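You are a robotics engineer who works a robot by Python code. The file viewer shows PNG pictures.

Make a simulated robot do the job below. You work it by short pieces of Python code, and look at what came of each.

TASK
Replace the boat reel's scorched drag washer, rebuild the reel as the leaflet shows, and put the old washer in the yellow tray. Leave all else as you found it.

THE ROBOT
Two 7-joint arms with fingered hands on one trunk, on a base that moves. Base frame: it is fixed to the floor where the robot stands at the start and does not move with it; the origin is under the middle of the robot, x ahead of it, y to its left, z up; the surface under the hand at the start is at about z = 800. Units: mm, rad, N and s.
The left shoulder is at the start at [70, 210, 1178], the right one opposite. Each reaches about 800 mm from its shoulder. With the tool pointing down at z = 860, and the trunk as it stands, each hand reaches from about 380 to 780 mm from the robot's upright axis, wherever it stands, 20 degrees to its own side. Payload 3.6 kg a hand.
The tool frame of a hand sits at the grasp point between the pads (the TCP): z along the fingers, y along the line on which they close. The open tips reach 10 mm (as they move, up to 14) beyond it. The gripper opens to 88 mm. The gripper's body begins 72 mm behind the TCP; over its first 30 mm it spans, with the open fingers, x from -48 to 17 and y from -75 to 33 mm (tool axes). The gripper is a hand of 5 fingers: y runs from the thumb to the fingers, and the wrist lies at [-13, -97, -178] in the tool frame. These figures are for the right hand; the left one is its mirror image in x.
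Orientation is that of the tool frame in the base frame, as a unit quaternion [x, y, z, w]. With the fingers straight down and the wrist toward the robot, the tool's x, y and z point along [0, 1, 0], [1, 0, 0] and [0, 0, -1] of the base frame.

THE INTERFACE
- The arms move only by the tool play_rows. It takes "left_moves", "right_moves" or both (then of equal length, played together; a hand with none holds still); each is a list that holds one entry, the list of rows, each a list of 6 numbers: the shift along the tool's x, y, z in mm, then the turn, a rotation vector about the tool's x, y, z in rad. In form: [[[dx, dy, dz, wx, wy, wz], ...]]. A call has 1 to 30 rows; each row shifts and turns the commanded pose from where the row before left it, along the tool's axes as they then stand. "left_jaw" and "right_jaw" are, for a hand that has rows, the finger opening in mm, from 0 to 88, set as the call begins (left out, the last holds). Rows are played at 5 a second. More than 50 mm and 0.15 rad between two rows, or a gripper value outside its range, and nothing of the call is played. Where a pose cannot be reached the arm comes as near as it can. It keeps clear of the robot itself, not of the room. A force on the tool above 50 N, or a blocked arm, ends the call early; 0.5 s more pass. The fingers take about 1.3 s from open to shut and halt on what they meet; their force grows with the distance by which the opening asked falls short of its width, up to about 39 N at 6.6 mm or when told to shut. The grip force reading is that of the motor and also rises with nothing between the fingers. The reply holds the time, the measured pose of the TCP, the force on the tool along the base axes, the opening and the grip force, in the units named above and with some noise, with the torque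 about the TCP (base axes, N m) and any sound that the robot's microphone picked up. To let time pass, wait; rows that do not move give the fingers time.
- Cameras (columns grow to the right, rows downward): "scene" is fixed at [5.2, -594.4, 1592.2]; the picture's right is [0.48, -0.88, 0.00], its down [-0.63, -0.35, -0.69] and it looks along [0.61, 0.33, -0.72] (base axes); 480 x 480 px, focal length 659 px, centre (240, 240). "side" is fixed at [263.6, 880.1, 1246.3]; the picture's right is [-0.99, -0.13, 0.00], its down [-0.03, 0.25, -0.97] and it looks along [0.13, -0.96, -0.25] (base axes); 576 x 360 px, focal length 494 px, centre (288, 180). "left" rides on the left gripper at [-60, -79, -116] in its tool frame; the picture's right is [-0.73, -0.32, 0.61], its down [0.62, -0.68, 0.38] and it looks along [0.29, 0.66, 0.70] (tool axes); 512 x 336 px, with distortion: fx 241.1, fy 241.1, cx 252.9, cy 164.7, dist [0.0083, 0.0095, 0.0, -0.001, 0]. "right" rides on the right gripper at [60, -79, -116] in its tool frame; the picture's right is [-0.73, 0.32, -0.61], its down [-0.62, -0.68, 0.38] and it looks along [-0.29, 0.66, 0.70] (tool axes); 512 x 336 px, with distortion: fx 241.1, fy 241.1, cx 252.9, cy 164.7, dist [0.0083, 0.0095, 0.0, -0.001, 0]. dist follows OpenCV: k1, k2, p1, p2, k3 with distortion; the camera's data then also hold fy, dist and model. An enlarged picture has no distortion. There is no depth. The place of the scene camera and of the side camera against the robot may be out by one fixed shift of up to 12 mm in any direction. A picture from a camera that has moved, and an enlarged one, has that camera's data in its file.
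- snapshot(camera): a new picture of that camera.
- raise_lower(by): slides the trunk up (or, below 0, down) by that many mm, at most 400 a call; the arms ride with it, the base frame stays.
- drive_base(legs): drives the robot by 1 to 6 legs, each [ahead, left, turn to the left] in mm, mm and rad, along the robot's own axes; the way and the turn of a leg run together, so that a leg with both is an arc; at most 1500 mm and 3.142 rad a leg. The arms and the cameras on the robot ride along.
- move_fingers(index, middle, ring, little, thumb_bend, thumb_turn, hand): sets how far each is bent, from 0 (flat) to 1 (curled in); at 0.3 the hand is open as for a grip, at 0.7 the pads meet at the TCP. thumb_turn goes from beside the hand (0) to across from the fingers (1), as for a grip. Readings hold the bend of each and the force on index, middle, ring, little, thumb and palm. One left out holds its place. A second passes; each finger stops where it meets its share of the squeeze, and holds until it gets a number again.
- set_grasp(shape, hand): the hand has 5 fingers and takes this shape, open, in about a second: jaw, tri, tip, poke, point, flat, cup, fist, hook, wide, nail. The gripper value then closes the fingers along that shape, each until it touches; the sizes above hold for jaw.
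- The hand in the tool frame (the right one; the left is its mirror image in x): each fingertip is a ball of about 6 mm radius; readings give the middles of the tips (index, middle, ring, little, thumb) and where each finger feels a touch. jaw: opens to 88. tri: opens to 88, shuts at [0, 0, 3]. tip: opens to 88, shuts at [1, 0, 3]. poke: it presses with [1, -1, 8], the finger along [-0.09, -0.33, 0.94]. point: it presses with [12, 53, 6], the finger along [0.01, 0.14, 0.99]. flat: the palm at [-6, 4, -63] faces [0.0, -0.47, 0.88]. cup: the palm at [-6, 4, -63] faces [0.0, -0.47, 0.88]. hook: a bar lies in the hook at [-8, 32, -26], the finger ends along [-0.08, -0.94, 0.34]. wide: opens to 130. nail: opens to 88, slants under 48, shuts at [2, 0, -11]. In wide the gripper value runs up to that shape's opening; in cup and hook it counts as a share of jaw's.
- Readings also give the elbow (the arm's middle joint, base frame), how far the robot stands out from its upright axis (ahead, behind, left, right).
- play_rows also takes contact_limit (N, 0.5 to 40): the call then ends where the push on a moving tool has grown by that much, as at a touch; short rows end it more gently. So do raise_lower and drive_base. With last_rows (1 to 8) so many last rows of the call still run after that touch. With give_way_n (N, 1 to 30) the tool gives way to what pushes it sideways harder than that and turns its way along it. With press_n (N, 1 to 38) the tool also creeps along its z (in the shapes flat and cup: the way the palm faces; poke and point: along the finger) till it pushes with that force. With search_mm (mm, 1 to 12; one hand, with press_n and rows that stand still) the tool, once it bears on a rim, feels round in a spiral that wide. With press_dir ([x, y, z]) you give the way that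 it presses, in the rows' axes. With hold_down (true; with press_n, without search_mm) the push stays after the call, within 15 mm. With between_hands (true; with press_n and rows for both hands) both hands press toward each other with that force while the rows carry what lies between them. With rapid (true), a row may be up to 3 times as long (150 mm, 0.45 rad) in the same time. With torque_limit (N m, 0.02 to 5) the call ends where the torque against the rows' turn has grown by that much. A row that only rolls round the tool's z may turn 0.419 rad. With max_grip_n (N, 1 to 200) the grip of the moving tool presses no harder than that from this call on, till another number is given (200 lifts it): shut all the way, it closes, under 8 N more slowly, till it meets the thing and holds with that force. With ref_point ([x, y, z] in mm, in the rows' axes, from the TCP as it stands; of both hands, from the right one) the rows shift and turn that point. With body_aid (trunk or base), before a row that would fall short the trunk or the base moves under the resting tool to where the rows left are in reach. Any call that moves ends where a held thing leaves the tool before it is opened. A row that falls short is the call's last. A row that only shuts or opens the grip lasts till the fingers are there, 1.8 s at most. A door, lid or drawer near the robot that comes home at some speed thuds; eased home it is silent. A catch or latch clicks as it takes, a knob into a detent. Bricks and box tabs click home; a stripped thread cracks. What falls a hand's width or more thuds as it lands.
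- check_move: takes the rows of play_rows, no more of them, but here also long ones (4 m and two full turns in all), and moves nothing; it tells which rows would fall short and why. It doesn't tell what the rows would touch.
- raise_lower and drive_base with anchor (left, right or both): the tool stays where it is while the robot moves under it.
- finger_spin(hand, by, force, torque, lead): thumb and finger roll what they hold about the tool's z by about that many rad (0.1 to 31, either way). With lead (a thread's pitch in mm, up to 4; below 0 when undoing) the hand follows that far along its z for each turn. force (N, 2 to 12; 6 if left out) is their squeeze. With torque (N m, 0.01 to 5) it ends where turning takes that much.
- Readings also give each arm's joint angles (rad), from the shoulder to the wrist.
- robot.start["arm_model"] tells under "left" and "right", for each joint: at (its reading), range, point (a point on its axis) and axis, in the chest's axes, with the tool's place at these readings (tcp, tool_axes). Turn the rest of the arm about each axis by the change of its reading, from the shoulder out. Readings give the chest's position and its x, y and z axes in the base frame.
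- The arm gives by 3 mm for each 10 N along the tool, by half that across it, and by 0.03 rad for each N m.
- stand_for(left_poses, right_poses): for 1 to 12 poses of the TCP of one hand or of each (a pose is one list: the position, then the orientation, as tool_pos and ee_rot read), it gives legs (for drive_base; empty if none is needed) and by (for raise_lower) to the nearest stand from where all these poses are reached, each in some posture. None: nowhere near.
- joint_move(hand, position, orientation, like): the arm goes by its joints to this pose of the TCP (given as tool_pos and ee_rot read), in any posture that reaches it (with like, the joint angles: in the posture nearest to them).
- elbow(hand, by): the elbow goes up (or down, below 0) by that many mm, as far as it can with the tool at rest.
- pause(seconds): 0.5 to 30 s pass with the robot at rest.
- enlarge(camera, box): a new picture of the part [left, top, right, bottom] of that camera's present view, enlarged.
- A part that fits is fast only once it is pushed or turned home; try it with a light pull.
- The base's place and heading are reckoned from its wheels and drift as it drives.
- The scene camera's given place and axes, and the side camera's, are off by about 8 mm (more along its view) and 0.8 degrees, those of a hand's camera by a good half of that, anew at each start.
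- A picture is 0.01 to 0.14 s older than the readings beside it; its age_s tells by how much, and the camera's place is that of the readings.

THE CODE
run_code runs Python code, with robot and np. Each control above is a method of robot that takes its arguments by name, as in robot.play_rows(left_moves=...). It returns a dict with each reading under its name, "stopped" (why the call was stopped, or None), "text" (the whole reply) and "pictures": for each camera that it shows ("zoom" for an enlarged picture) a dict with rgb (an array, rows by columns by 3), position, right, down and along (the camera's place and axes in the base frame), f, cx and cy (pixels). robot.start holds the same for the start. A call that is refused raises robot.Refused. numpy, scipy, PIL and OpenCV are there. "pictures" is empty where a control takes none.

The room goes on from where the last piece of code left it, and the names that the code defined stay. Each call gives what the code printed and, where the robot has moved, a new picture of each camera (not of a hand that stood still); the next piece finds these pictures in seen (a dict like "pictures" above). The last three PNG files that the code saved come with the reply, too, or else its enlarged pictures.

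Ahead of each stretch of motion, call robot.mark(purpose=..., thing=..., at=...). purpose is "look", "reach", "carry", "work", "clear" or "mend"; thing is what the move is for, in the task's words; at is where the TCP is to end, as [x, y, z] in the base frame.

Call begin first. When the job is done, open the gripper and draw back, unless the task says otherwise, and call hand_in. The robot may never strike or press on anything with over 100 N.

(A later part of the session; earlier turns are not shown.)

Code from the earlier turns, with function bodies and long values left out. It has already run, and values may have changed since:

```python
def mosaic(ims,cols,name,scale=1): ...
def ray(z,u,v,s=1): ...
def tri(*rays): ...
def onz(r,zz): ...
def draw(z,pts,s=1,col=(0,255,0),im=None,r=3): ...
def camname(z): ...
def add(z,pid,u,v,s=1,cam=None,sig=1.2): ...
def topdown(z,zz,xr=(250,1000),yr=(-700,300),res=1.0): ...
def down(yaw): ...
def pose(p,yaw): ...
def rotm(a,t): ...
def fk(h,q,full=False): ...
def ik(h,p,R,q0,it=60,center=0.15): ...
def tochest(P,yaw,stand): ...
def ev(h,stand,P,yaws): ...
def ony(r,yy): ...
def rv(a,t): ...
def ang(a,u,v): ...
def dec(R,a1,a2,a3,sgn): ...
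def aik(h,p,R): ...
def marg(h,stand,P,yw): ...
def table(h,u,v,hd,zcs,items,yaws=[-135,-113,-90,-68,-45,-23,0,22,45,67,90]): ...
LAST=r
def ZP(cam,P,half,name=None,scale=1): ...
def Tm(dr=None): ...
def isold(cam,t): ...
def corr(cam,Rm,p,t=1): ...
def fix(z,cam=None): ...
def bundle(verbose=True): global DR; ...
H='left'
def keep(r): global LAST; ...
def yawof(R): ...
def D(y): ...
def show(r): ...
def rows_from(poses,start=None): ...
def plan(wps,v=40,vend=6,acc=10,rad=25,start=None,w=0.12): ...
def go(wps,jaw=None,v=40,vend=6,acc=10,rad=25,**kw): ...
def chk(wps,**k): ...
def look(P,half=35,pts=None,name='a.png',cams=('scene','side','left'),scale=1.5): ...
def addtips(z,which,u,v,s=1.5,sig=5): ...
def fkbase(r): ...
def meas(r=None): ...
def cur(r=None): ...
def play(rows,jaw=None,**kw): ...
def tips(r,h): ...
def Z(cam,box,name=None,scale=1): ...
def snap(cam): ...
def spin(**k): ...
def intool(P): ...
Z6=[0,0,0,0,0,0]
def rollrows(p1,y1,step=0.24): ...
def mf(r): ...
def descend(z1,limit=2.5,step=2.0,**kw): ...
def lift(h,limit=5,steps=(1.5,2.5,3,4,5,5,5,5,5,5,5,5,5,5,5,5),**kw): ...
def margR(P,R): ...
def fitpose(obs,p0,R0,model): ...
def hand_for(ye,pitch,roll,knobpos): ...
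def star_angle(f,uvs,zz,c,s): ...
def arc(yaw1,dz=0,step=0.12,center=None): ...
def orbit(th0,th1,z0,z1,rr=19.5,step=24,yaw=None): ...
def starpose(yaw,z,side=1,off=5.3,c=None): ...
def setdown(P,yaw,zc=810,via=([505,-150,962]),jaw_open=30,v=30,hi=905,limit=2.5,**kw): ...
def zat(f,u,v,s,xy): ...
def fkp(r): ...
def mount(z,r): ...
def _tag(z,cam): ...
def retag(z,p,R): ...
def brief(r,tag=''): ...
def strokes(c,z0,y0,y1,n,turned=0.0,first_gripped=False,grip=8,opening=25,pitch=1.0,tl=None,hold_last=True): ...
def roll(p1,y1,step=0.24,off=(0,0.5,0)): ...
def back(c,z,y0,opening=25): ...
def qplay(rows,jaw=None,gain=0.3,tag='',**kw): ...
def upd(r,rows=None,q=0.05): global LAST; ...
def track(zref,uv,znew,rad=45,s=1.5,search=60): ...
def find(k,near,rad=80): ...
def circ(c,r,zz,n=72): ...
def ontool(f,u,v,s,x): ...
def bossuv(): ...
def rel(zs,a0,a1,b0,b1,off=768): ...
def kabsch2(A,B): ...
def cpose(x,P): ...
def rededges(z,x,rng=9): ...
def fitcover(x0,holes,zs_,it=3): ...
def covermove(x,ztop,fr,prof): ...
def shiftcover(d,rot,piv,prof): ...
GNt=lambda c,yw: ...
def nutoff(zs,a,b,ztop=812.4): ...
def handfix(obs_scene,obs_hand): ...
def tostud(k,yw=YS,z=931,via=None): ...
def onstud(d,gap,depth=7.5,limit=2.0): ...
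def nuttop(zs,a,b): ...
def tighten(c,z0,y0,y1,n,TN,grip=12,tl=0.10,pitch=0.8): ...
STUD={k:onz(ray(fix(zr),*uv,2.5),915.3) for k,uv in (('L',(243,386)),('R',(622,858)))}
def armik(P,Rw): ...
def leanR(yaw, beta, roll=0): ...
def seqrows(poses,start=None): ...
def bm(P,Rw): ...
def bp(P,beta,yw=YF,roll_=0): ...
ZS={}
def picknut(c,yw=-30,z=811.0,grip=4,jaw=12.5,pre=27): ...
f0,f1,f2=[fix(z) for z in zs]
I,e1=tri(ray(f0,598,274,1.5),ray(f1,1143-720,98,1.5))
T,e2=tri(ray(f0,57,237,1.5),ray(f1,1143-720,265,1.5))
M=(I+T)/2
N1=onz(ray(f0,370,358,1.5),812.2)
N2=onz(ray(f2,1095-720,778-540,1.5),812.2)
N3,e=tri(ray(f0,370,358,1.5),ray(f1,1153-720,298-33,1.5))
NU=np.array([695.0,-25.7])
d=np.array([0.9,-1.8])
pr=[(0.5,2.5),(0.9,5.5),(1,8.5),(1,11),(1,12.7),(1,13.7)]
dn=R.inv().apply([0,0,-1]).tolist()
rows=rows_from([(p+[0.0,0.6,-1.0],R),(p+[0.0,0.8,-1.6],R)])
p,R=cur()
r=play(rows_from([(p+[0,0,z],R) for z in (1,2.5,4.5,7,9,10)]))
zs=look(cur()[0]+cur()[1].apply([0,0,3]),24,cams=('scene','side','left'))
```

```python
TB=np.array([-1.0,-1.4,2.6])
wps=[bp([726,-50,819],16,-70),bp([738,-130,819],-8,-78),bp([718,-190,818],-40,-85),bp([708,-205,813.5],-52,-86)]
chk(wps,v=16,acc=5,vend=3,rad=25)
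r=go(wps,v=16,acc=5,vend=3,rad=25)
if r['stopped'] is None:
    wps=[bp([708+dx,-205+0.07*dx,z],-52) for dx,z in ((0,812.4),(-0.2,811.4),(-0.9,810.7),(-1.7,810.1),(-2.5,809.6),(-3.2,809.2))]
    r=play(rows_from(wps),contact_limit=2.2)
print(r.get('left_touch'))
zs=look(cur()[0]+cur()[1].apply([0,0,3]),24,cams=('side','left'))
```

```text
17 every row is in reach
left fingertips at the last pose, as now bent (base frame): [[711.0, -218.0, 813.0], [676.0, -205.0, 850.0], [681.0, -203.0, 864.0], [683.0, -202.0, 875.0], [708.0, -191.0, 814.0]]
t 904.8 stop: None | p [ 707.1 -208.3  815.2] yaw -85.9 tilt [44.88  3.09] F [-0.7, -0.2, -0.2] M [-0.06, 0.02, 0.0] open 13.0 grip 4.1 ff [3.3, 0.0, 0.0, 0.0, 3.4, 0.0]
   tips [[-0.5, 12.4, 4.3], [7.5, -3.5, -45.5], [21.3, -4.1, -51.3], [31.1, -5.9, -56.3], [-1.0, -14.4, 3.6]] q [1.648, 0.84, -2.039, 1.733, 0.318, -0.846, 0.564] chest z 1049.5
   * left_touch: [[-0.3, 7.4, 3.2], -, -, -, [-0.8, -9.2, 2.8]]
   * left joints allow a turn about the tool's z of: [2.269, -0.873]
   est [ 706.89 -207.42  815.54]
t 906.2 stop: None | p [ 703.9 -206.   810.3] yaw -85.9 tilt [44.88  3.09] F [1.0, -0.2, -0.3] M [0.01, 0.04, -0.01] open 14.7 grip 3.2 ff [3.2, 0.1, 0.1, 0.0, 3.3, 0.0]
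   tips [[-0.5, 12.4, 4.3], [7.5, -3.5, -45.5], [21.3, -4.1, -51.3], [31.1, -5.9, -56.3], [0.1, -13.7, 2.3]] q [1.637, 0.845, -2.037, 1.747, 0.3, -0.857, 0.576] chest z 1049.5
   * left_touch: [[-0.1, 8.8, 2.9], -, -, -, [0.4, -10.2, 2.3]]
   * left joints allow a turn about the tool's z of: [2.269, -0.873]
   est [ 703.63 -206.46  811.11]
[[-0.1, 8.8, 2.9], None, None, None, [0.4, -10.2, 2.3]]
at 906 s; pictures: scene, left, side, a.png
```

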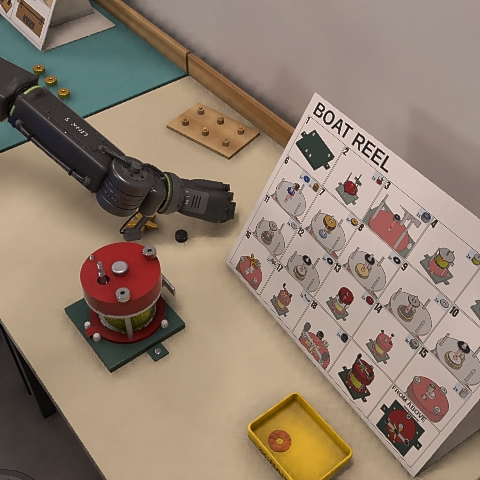

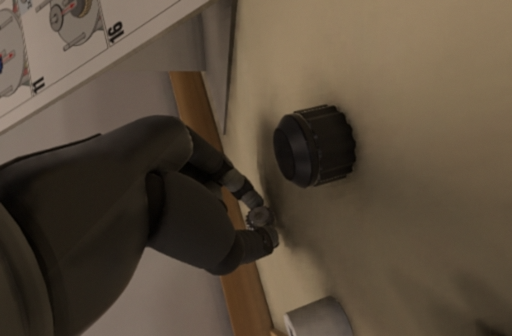

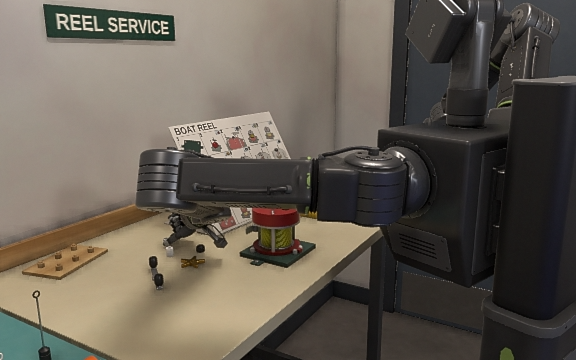

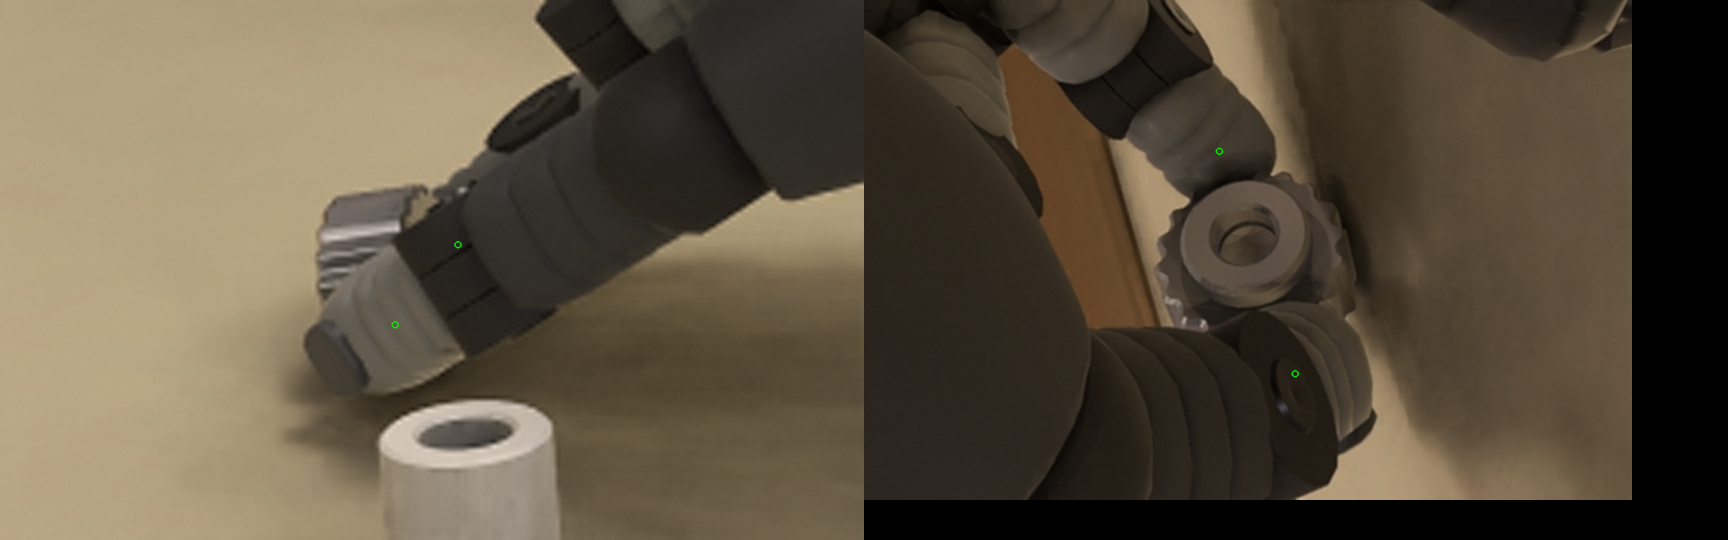

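```python
p,R=cur()
r=qplay(rows_from([(p+[-0.2,0,-0.5],R),(p+[-0.4,0,-1.0],R)]),gain=0,tag='seat')
robot.mark(purpose='mend',thing='dropped thumb nut (new grip for the second quarter turn)',at=[709,-205,813])
p,R=cur();B=p+R.apply(TB);print(B)
wps=[(p,R)]+[bp(B+np.array([3.4,0.2,2.2])*min(1,s*2.2),-52+62*s) for s in (0.03,0.1,0.2,0.31,0.43,0.55,0.67,0.79,0.9,0.97,1)]
r=play(rows_from(wps),jaw=24)
zs=look(cur()[0]+cur()[1].apply([0,0,3]),24,cams=('scene','side','left'))
```

```text
seat t 906.6 p [ 703.7 -206.1  810.1] yaw -86 F [-1.3  0.   0.2] Mz 0.01 open 14.5 ff [3.1, 0.0, 3.1]  
[ 704.55 -204.96  807.72]
t 910.1 stop: None | p [ 711.2 -204.7  812.4] yaw -86.1 tilt [-9.67 -1.02] F [-0.8, 0.2, 0.0] M [-0.05, 0.01, 0.01] open 24.4 grip 0.1 ff [0.1, 0.0, 0.0, 0.0, 0.0, 0.0]
   tips [[0.5, 17.8, 4.7], [6.8, -3.1, -40.3], [21.0, -6.5, -47.2], [30.0, -7.0, -52.4], [0.0, -19.5, 1.6]] q [1.531, 0.738, -1.735, 0.944, 2.215, -0.953, -0.709] chest z 1049.8
   * left joints allow a turn about the tool's z of: [0.349, -2.094]
   est [ 709.94 -205.69  812.33]
at 910 s; pictures: scene, left, side, a.png
```

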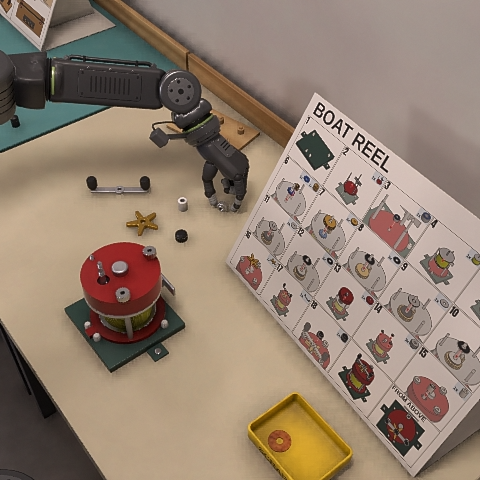

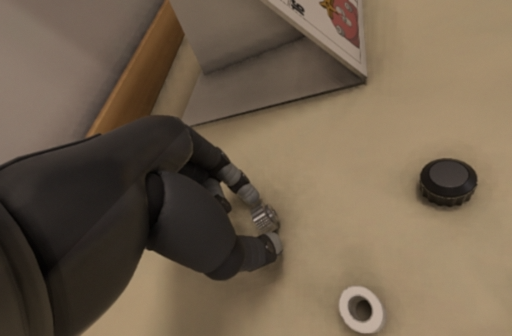

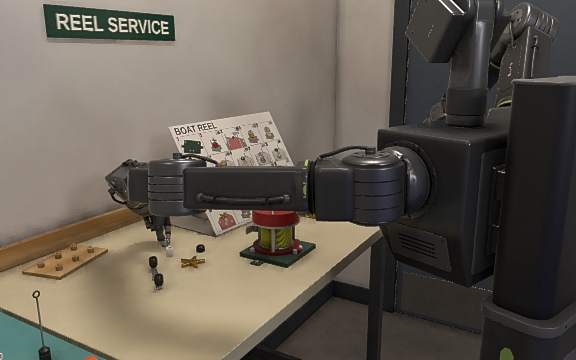

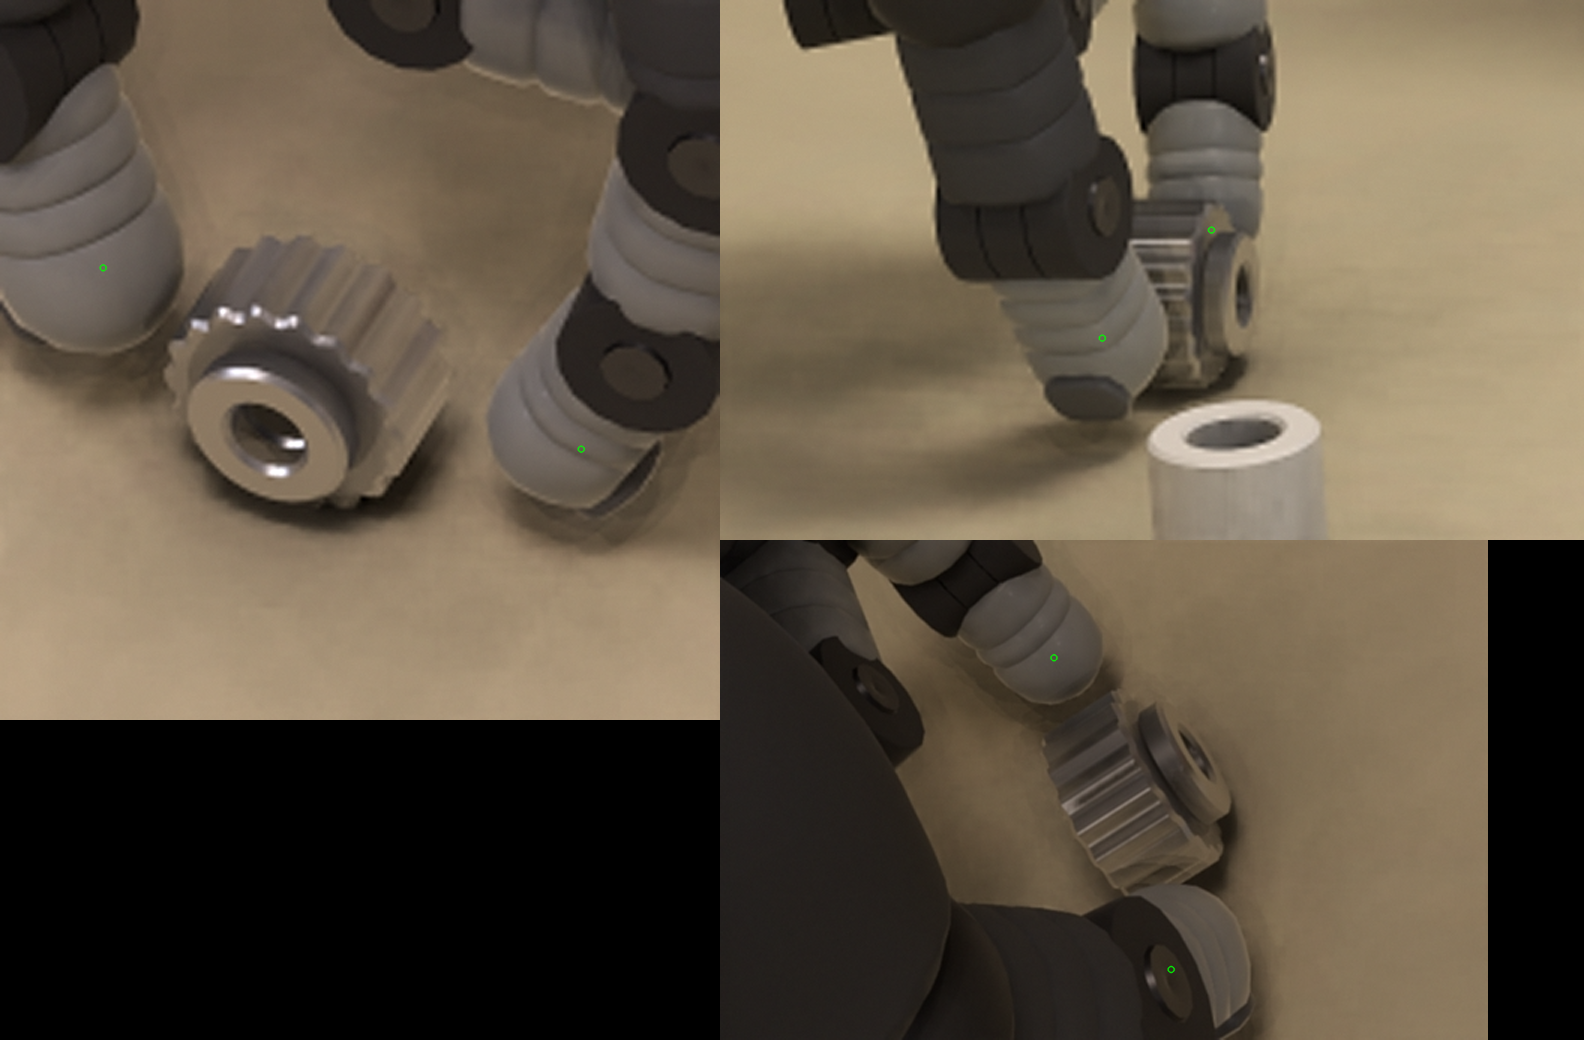

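```python
r=play([Z6]*6,jaw=11.5,max_grip_n=3.6)
print(r.get('left_touch'))
zs0=look(cur()[0]+cur()[1].apply([0,0,3]),24,cams=('scene','side','left'),name='b.png')
if min(r['left_finger forces'][0],r['left_finger forces'][4])>1.8:
    robot.mark(purpose='mend',thing='dropped thumb nut (stand it neck down)',at=[703,-206,810])
    p,R=cur();B=p+R.apply(TB);print(B)
    wps=[bp(B+[0,0,1.5],10),bp(B+[0,0,3.5],8)]+[bp([B[0],B[1],814],10-66*s) for s in (0.1,0.2,0.3,0.4,0.5,0.6,0.7,0.8,0.9)]+[bp([B[0],B[1],813],-54),bp([B[0],B[1],812],-56)]
    r=play(rows_from(wps))
    wps=[bp([B[0]+dx,B[1]+0.07*dx,z],-56) for dx,z in ((0,811),(-0.5,810.3),(-1.3,809.9),(-2.2,809.6),(-3.1,809.2),(-3.9,808.7),(-4.5,808.2))]
    r=play(rows_from(wps),contact_limit=3.0)
    print(r.get('left_touch'))
    zs=look(cur()[0]+cur()[1].apply([0,0,3]),24,cams=('side','left'))
```

```text
t 911.7 stop: None | p [ 711.4 -204.5  812.3] yaw -85.9 tilt [-9.67 -1.03] F [0.0, 0.5, 0.4] M [0.0, -0.02, 0.01] open 14.5 grip 3.1 ff [3.0, 0.1, 0.0, 0.0, 3.1, 0.0]
   tips [[-1.0, 11.8, 2.8], [6.4, -2.6, -43.9], [21.9, -5.3, -51.5], [30.6, -6.0, -56.4], [0.2, -15.3, 1.6]] q [1.531, 0.738, -1.737, 0.944, 2.215, -0.953, -0.709] chest z 1049.8
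   * left_mean force: [0.15, 0.22, -0.04]
   * left_touch: [[-1.3, 7.8, 2.9], -, -, -, [-0.1, -10.4, 2.7]]
   * right_mean force: [0.14, 0.16, 0.0]
   * left joints allow a turn about the tool's z of: [0.349, -2.094]
   est [ 710.3  -205.4   812.32]
[[-1.3, 7.8, 2.9], None, None, None, [-0.1, -10.4, 2.7]]
[ 708.78 -204.12  809.93]
t 914.8 stop: None | p [ 708.6 -205.7  816.6] yaw -86.4 tilt [47.38  3.02] F [-0.3, 0.3, 0.0] M [0.03, -0.01, -0.01] open 12.2 grip 3.7 ff [3.2, 0.0, 0.1, 0.0, 3.1, 0.1]
   tips [[0.3, 11.3, 4.0], [6.4, -2.6, -43.9], [21.4, -5.8, -52.5], [30.6, -6.0, -56.4], [0.4, -14.5, 3.3]] q [1.623, 0.841, -2.037, 1.754, 0.223, -0.894, 0.579] chest z 1050.0
   * left_touch: [[-0.4, 7.7, 2.9], -, -, -, [-0.6, -8.5, 3.2]]
   * left joints allow a turn about the tool's z of: [2.269, -0.873]
   est [ 707.66 -205.65  814.94]
t 916.6 stop: None | p [ 702.9 -205.1  811.3] yaw -85.9 tilt [47.29  3.48] F [-0.2, -0.3, 1.8] M [-0.03, -0.01, -0.02] open 12.0 grip 3.8 ff [3.7, 0.0, 0.1, 0.0, 3.4, 0.1]
   tips [[0.3, 11.3, 4.0], [6.4, -2.6, -43.9], [21.4, -5.8, -52.5], [30.6, -6.0, -56.4], [0.4, -14.5, 3.3]] q [1.607, 0.836, -2.032, 1.765, 0.208, -0.922, 0.595] chest z 1050.0
   * left_touch: [[-0.7, 8.3, 2.0], -, -, -, [-0.8, -9.1, 3.0]]
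   * left joints allow a turn about the tool's z of: [2.269, -2.269]
   est [ 702.81 -205.72  810.7 ]
[[-0.7, 8.3, 2.0], None, None, None, [-0.8, -9.1, 3.0]]
at 917 s; pictures: scene, left, side, b.png, a.png
```

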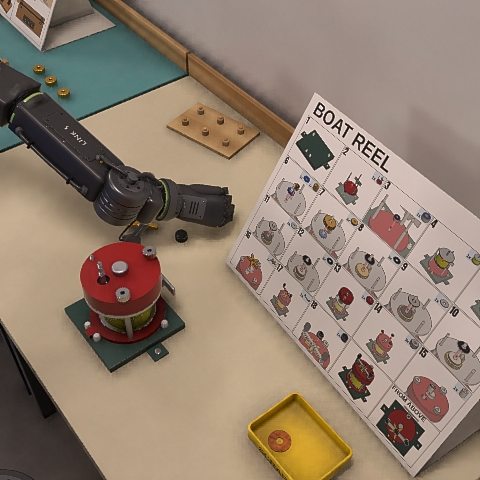

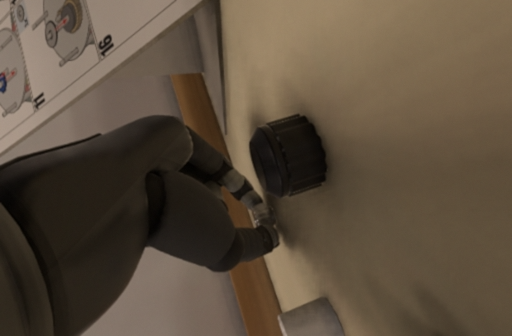

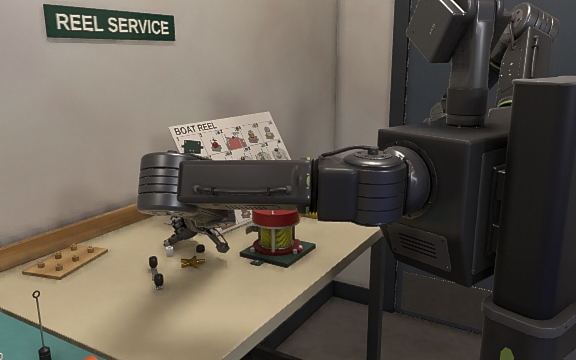

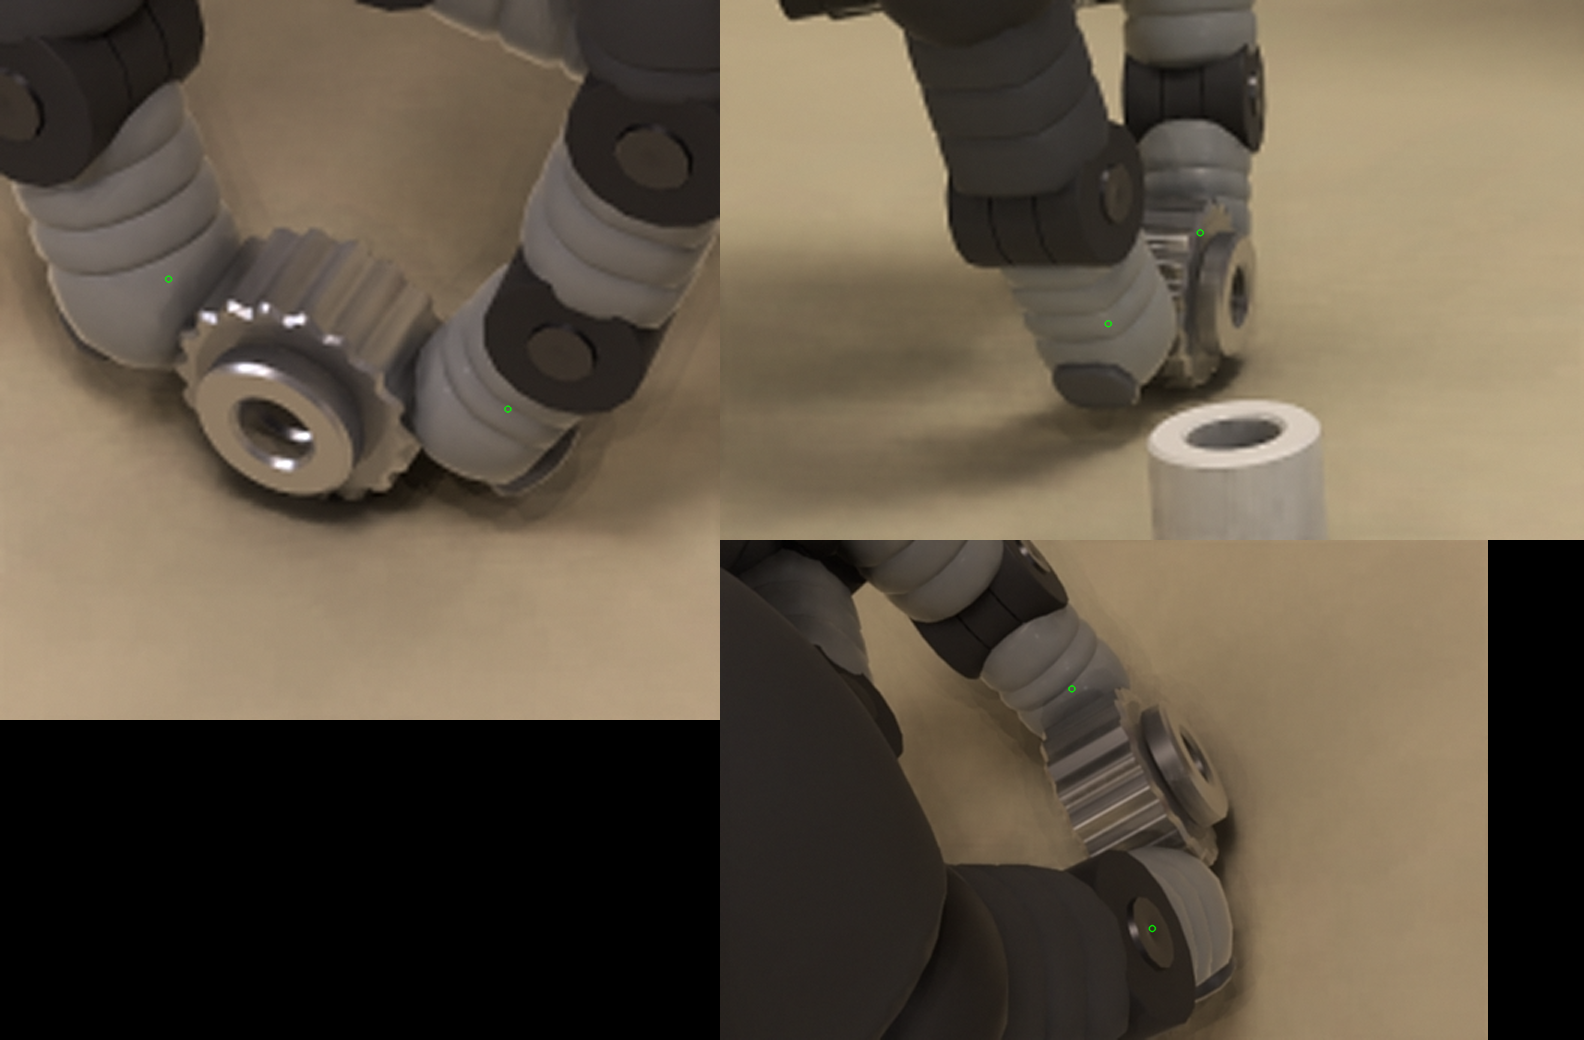

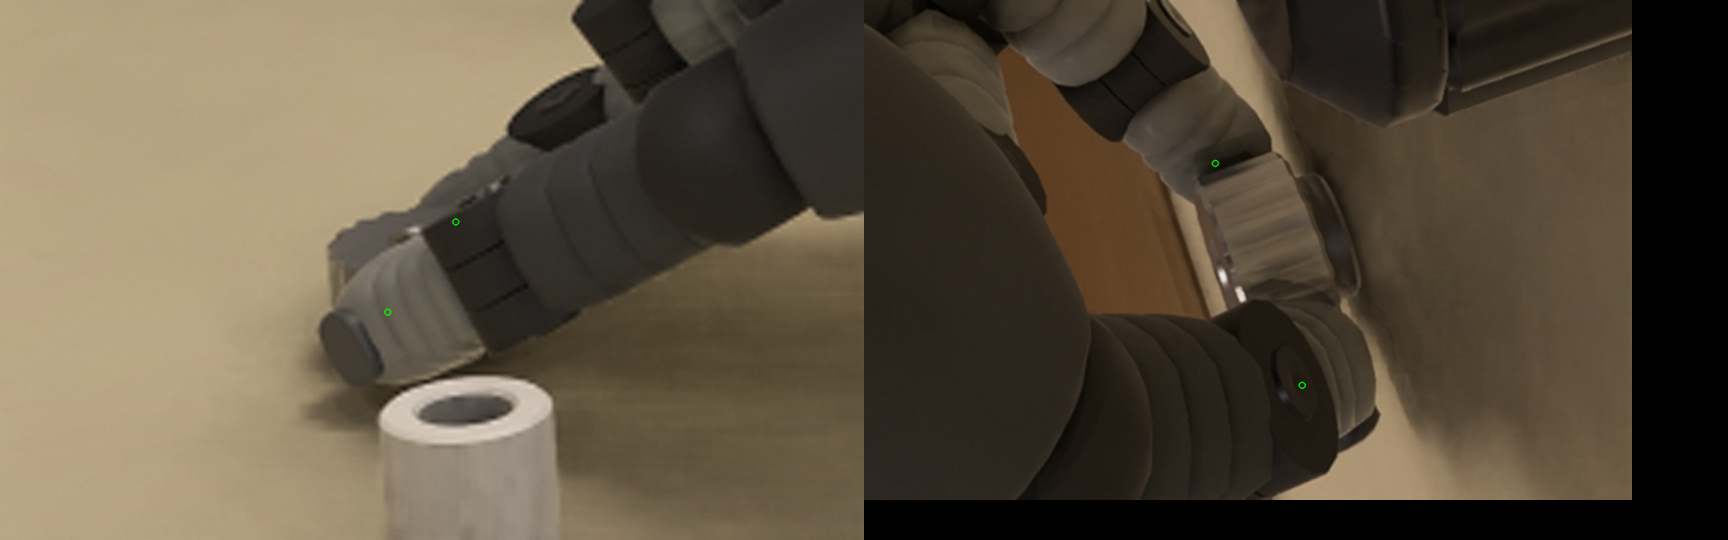

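```python
p,R=cur();B=p+R.apply(TB);print(B)
robot.mark(purpose='reach',thing='left thumb nut',at=[B[0]+1,B[1],811])
B2=np.r_[B[0]+1.0,B[1],811.3]
poses=[(p,R)]+plan([bp(B+[0.5,0,3.5],-48),bp(B2+[0,0,1.5],-18,-68),bp(B2,0,-35)],v=30,acc=8,vend=5,rad=10)
print(len(poses))
r=play(rows_from(poses),jaw=27)
zs=look(np.r_[B2[:2],809],24,cams=('scene','side','left'))
```

```text
[ 704.3  -204.21  808.41]
17
t 921.5 stop: None | p [ 706.7 -202.7  813. ] yaw -34.8 tilt [-0.1  -0.05] F [0.3, -0.3, 0.1] M [0.01, -0.01, 0.02] open 26.6 grip 0.0 ff [0.0, 0.0, 0.0, 0.1, 0.0, 0.1]
   tips [[0.6, 20.3, 2.6], [7.9, -3.4, -39.7], [20.9, -5.9, -46.0], [30.2, -7.8, -51.8], [0.7, -19.9, 3.0]] q [1.665, 0.805, -1.899, 1.473, 1.093, -0.916, 1.056] chest z 1049.8
   * left joints allow a turn about the tool's z of: [1.571, -1.396]
   est [ 706.93 -203.74  813.63]
at 921 s; pictures: scene, left, side, a.png
```

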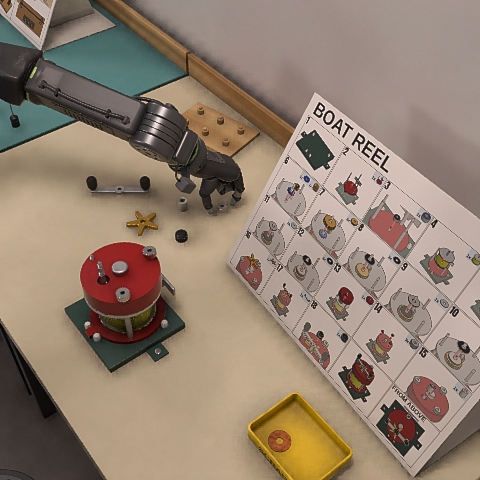

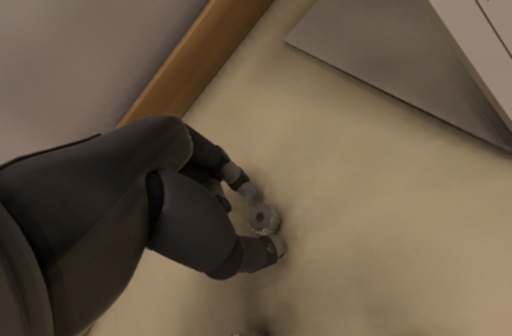

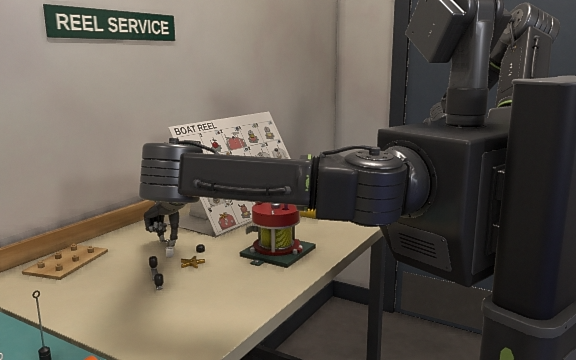

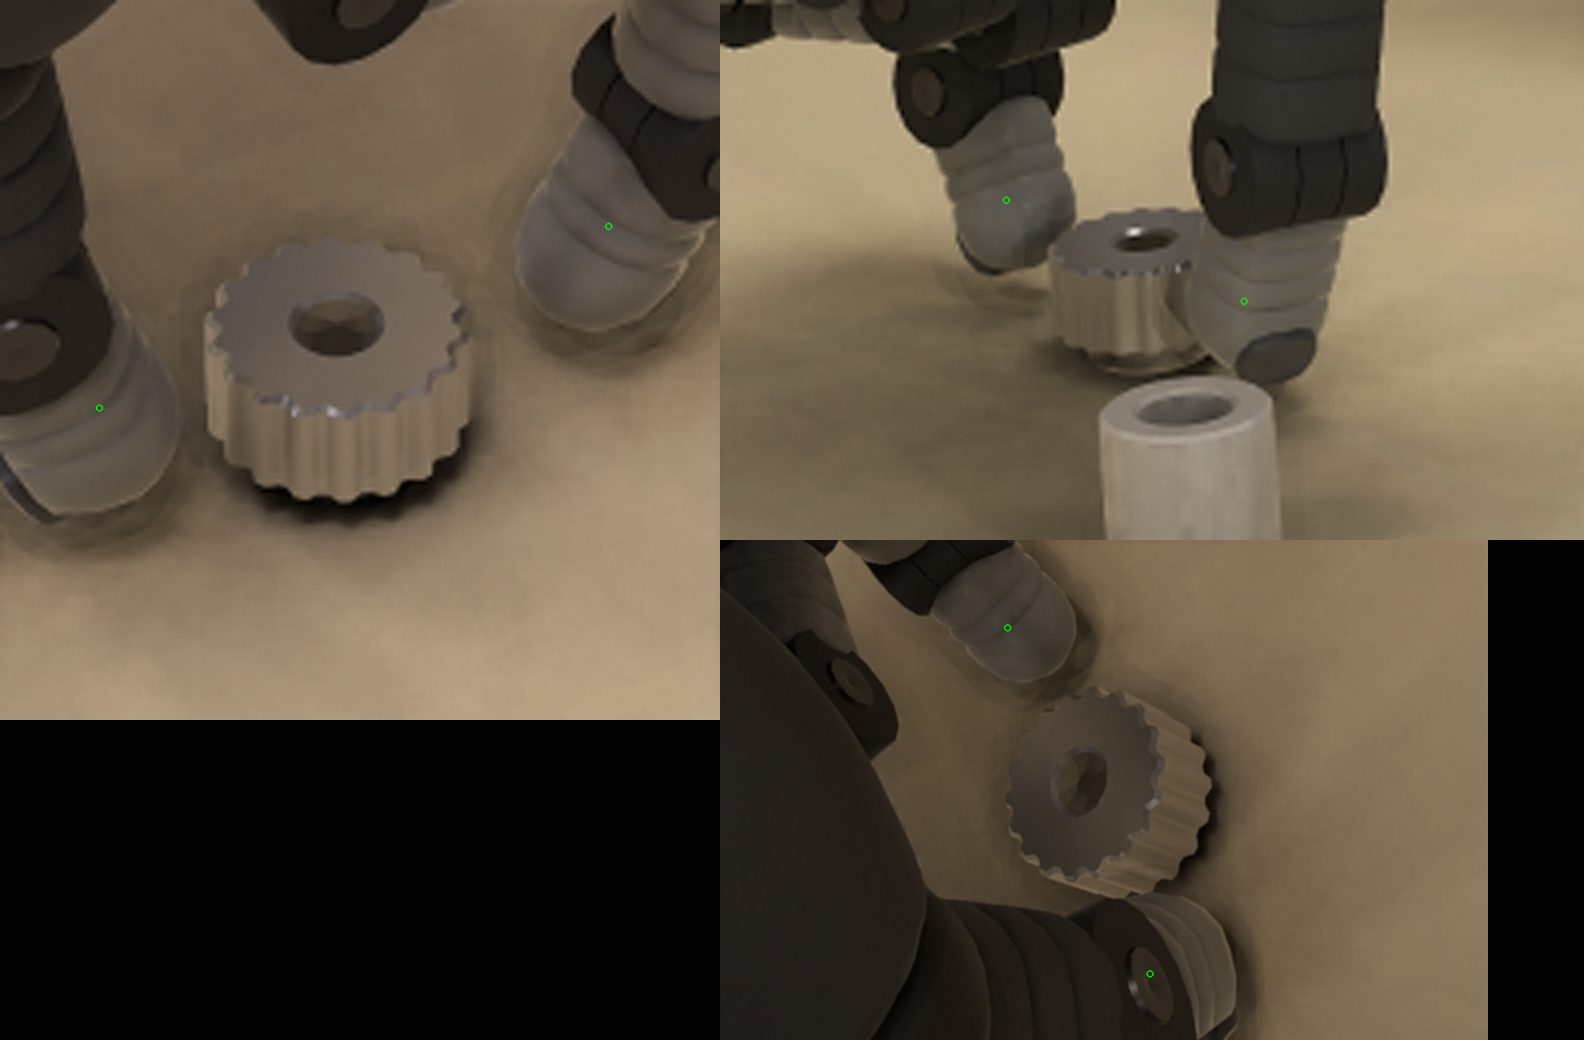

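```python
f0,f1,f2=[fix(z) for z in zs]
I,e1=tri(ray(f0,594,252,1.5),ray(f1,1015-720,212,1.5));T,e2=tri(ray(f0,88,425,1.5),ray(f1,1256-720,312,1.5))
print(I,e1,intool(I));print(T,e2,intool(T));M=(I+T)/2;print('mid',M,'est',tips(LAST,H)[[0,4]].mean(0))
N1,e=tri(ray(f0,336,324,1.5),ray(f1,1146-720,238,1.5));N2=onz(ray(f2,1079-720,780-540,1.5),812.2);print(N1,e,N2,intool(N2),'cam d in tool',cur()[1].inv().apply(N1-M))
for P in [(620,-205,835),(570,-190,850),(545,-180,890),(530,-170,930),(490,-160,938),(443,-144.5,938),(443,-144.5,921)]:
    print(P,[round(bm(P,D(y_)),2) for y_ in (-15,-30,-45,-60,-75)])
```

```text
[ 722.65 -214.47  809.76] [0.31, 0.31] [ 0.21 19.03  3.86]
[ 689.79 -191.48  809.74] [0.08, 0.08] [  0.25 -21.07   3.89]
mid [ 706.22 -202.97  809.75] est [ 707.46 -203.33  810.83]
[ 704.95 -203.17  812.25] [0.07, 0.07] [ 705.82 -204.13  812.2 ] [-0.95 -0.68  1.43] cam d in tool [-0.89 -0.93 -2.49]
(620, -205, 835) [np.float64(0.29), np.float64(0.36), np.float64(0.48), np.float64(0.58), np.float64(0.66)]
(570, -190, 850) [np.float64(0.22), np.float64(0.32), np.float64(0.4), np.float64(0.51), np.float64(0.61)]
(545, -180, 890) [np.float64(0.22), np.float64(0.26), np.float64(0.37), np.float64(0.44), np.float64(0.5)]
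(530, -170, 930) [np.float64(0.19), np.float64(0.25), np.float64(0.36), np.float64(0.39), np.float64(0.44)]
(490, -160, 938) [np.float64(0.17), np.float64(0.25), np.float64(0.24), np.float64(0.25), np.float64(0.3)]
(443, -144.5, 938) [np.float64(0.17), np.float64(0.12), np.float64(0.09), np.float64(0.1), np.float64(0.14)]
(443, -144.5, 921) [np.float64(0.16), np.float64(0.1), np.float64(0.08), np.float64(0.09), np.float64(0.12)]
at 921 s; pictures: none, as the robot has not moved
```

```python
p,R=cur();d=R.apply([-1.0,-0.7,0])
qplay(rows_from([(p+0.6*d+[0,0,-0.8],R),(p+d+[0,0,-1.5],R)]),gain=0,tag='centre')
r=play([Z6]*7,jaw=9.5,max_grip_n=4.0)
print(r.get('left_touch'))
zs0=look(cur()[0]+cur()[1].apply([0,0,3]),24,cams=('scene','side','left'))
```

```text
centre t 922.2 p [ 705.9 -204.4  811.8] yaw -35 F [ 0.5 -1.1 -0.2] Mz -0.03 open 26.6 ff [0.0, 0.1, 0.2]  
t 924.1 stop: None | p [ 705.7 -204.5  811.6] yaw -34.8 tilt [-0.05  0.1 ] F [-0.1, -0.5, 0.2] M [-0.01, 0.0, 0.0] open 14.5 grip 2.8 ff [2.3, 0.1, 0.0, 0.0, 2.4, 0.0]
   tips [[-0.4, 12.9, 2.2], [6.6, -2.6, -44.7], [20.8, -5.2, -50.7], [31.3, -6.3, -54.9], [-0.3, -13.5, 2.3]] q [1.663, 0.801, -1.897, 1.471, 1.091, -0.918, 1.058] chest z 1049.8
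   * left_mean force: [0.04, -0.16, -0.22]
   * left_touch: [[0.6, 8.3, 2.5], -, -, -, [1.2, -8.3, 2.8]]
   * right_mean force: [0.02, -0.15, -0.09]
   * left joints allow a turn about the tool's z of: [1.571, -1.396]
   est [ 705.76 -204.24  812.02]
[[0.6, 8.3, 2.5], None, None, None, [1.2, -8.3, 2.8]]
at 924 s; pictures: scene, left, side, a.png
```

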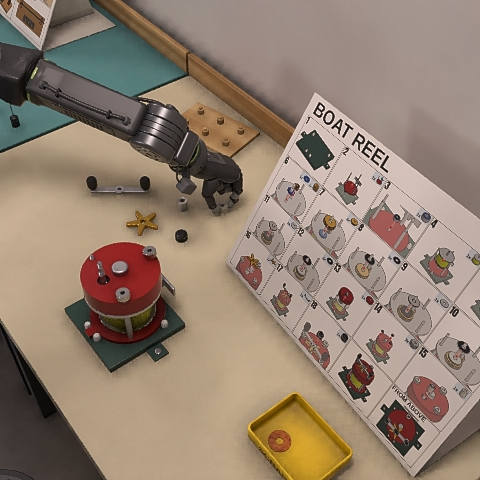

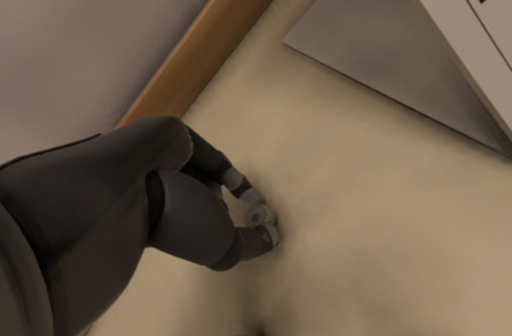

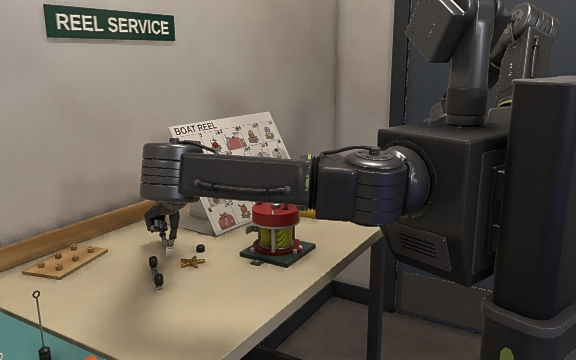

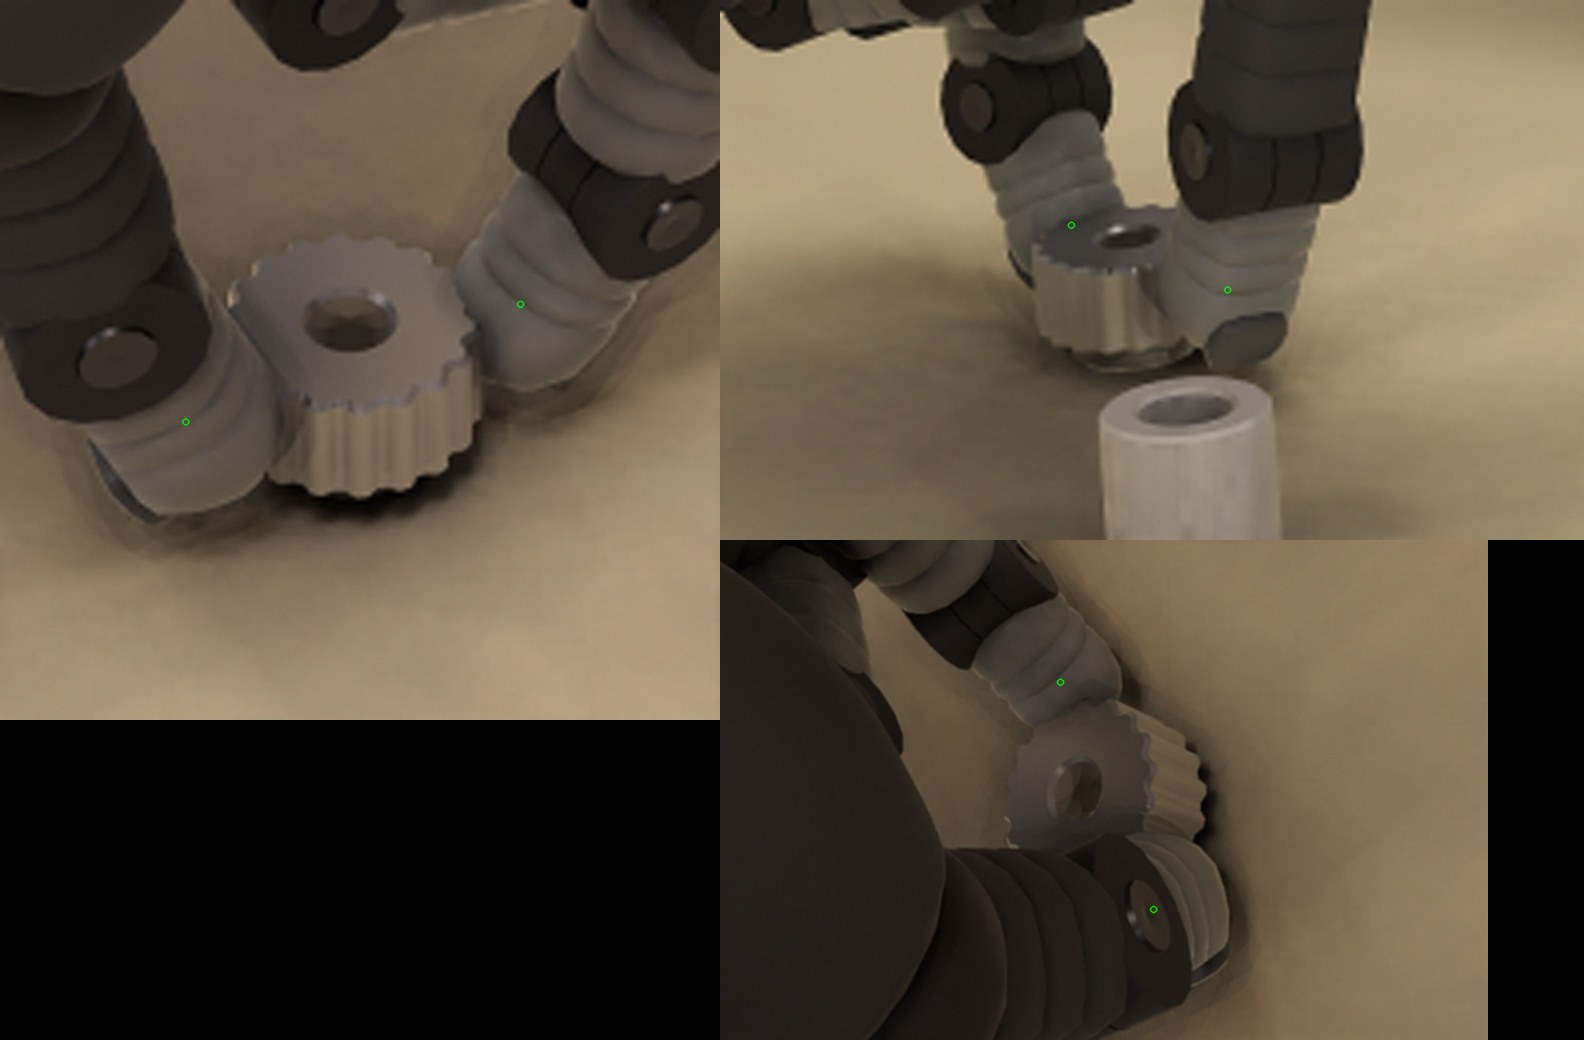

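```python
p,R=cur()
STUD['L']=np.r_[onz(ray(fix(ZS['L','scene']),243.5,246,1.0),915.4)[:2],915.4];print(STUD['L'])
YL=-18;g=(np.r_[STUD['L'][:2],0]-D(YL).apply([0.3,0,0]))[:2]
robot.mark(purpose='carry',thing='left thumb nut',at=[*g,922])
r=go([([p[0],p[1],828],R),([640,-212,836],-38),([588,-203,850],-40)],v=16,acc=4,vend=6,rad=14,max_grip_n=5)
print(r.get('left_touch'))
z1=ZP('left',cur()[0]+[0,0,-3],24)
if r['stopped'] is None and min(r['left_finger forces'][0],r['left_finger forces'][4])>2:
    r=go([([552,-184,905],-38),([522,-168,936],-33),([475,-152,938],-24),([*g,936],YL),([*g,929],YL)],v=13,acc=3,vend=2.5,rad=22)
    print(r.get('left_touch'))
    zs=look(STUD['L']+[0,0,6],20,pts=[STUD['L'],STUD['L']+[0,0,14]],cams=('scene','side','left'))
mosaic([zs0[2],z1],2,'b.png',1.3)
```

```text
[ 442.28 -144.74  915.4 ]
t 927.0 stop: None | p [ 588.7 -204.2  849.8] yaw -39.9 tilt [ 0.1  -0.21] F [0.5, 0.3, -0.4] M [-0.01, -0.01, -0.04] open 14.5 grip 3.1 ff [2.3, 0.0, 0.0, 0.0, 2.3, 0.0]
   tips [[-0.4, 12.9, 2.2], [6.6, -2.6, -44.7], [20.8, -5.2, -50.7], [31.3, -6.3, -54.9], [-0.3, -13.5, 2.3]] q [1.754, 0.864, -1.873, 1.925, 0.99, -1.134, 1.306] chest z 1049.8
   * left_touch: [[0.5, 8.9, 2.5], -, -, -, [1.0, -7.0, 3.2]]
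   * left joints allow a turn about the tool's z of: [1.92, -1.396]
   est [ 588.26 -203.44  849.93]
[[0.5, 8.9, 2.5], None, None, None, [1.0, -7.0, 3.2]]
t 931.3 stop: None | p [ 443.  -145.1  928.7] yaw -18.1 tilt [0.03 0.16] F [-0.5, -0.1, -0.4] M [0.03, -0.03, 0.01] open 14.0 grip 3.8 ff [2.5, 0.0, 0.1, 0.1, 2.5, 0.0]
   tips [[-1.5, 12.0, 3.1], [6.6, -2.6, -44.7], [20.8, -5.2, -50.7], [29.9, -5.4, -55.8], [-0.3, -13.5, 2.3]] q [2.499, 0.501, -2.278, 2.372, 1.45, -1.243, 2.154] chest z 1051.0
   * left_touch: [[0.6, 9.3, 3.1], -, -, -, [1.3, -8.5, 2.6]]
   * left joints allow a turn about the tool's z of: [3.142, -1.396]
   est [ 442.57 -145.06  928.86]
[[0.6, 9.3, 3.1], None, None, None, [1.3, -8.5, 2.6]]
at 931 s; pictures: scene, left, side, a.png, b.png
```

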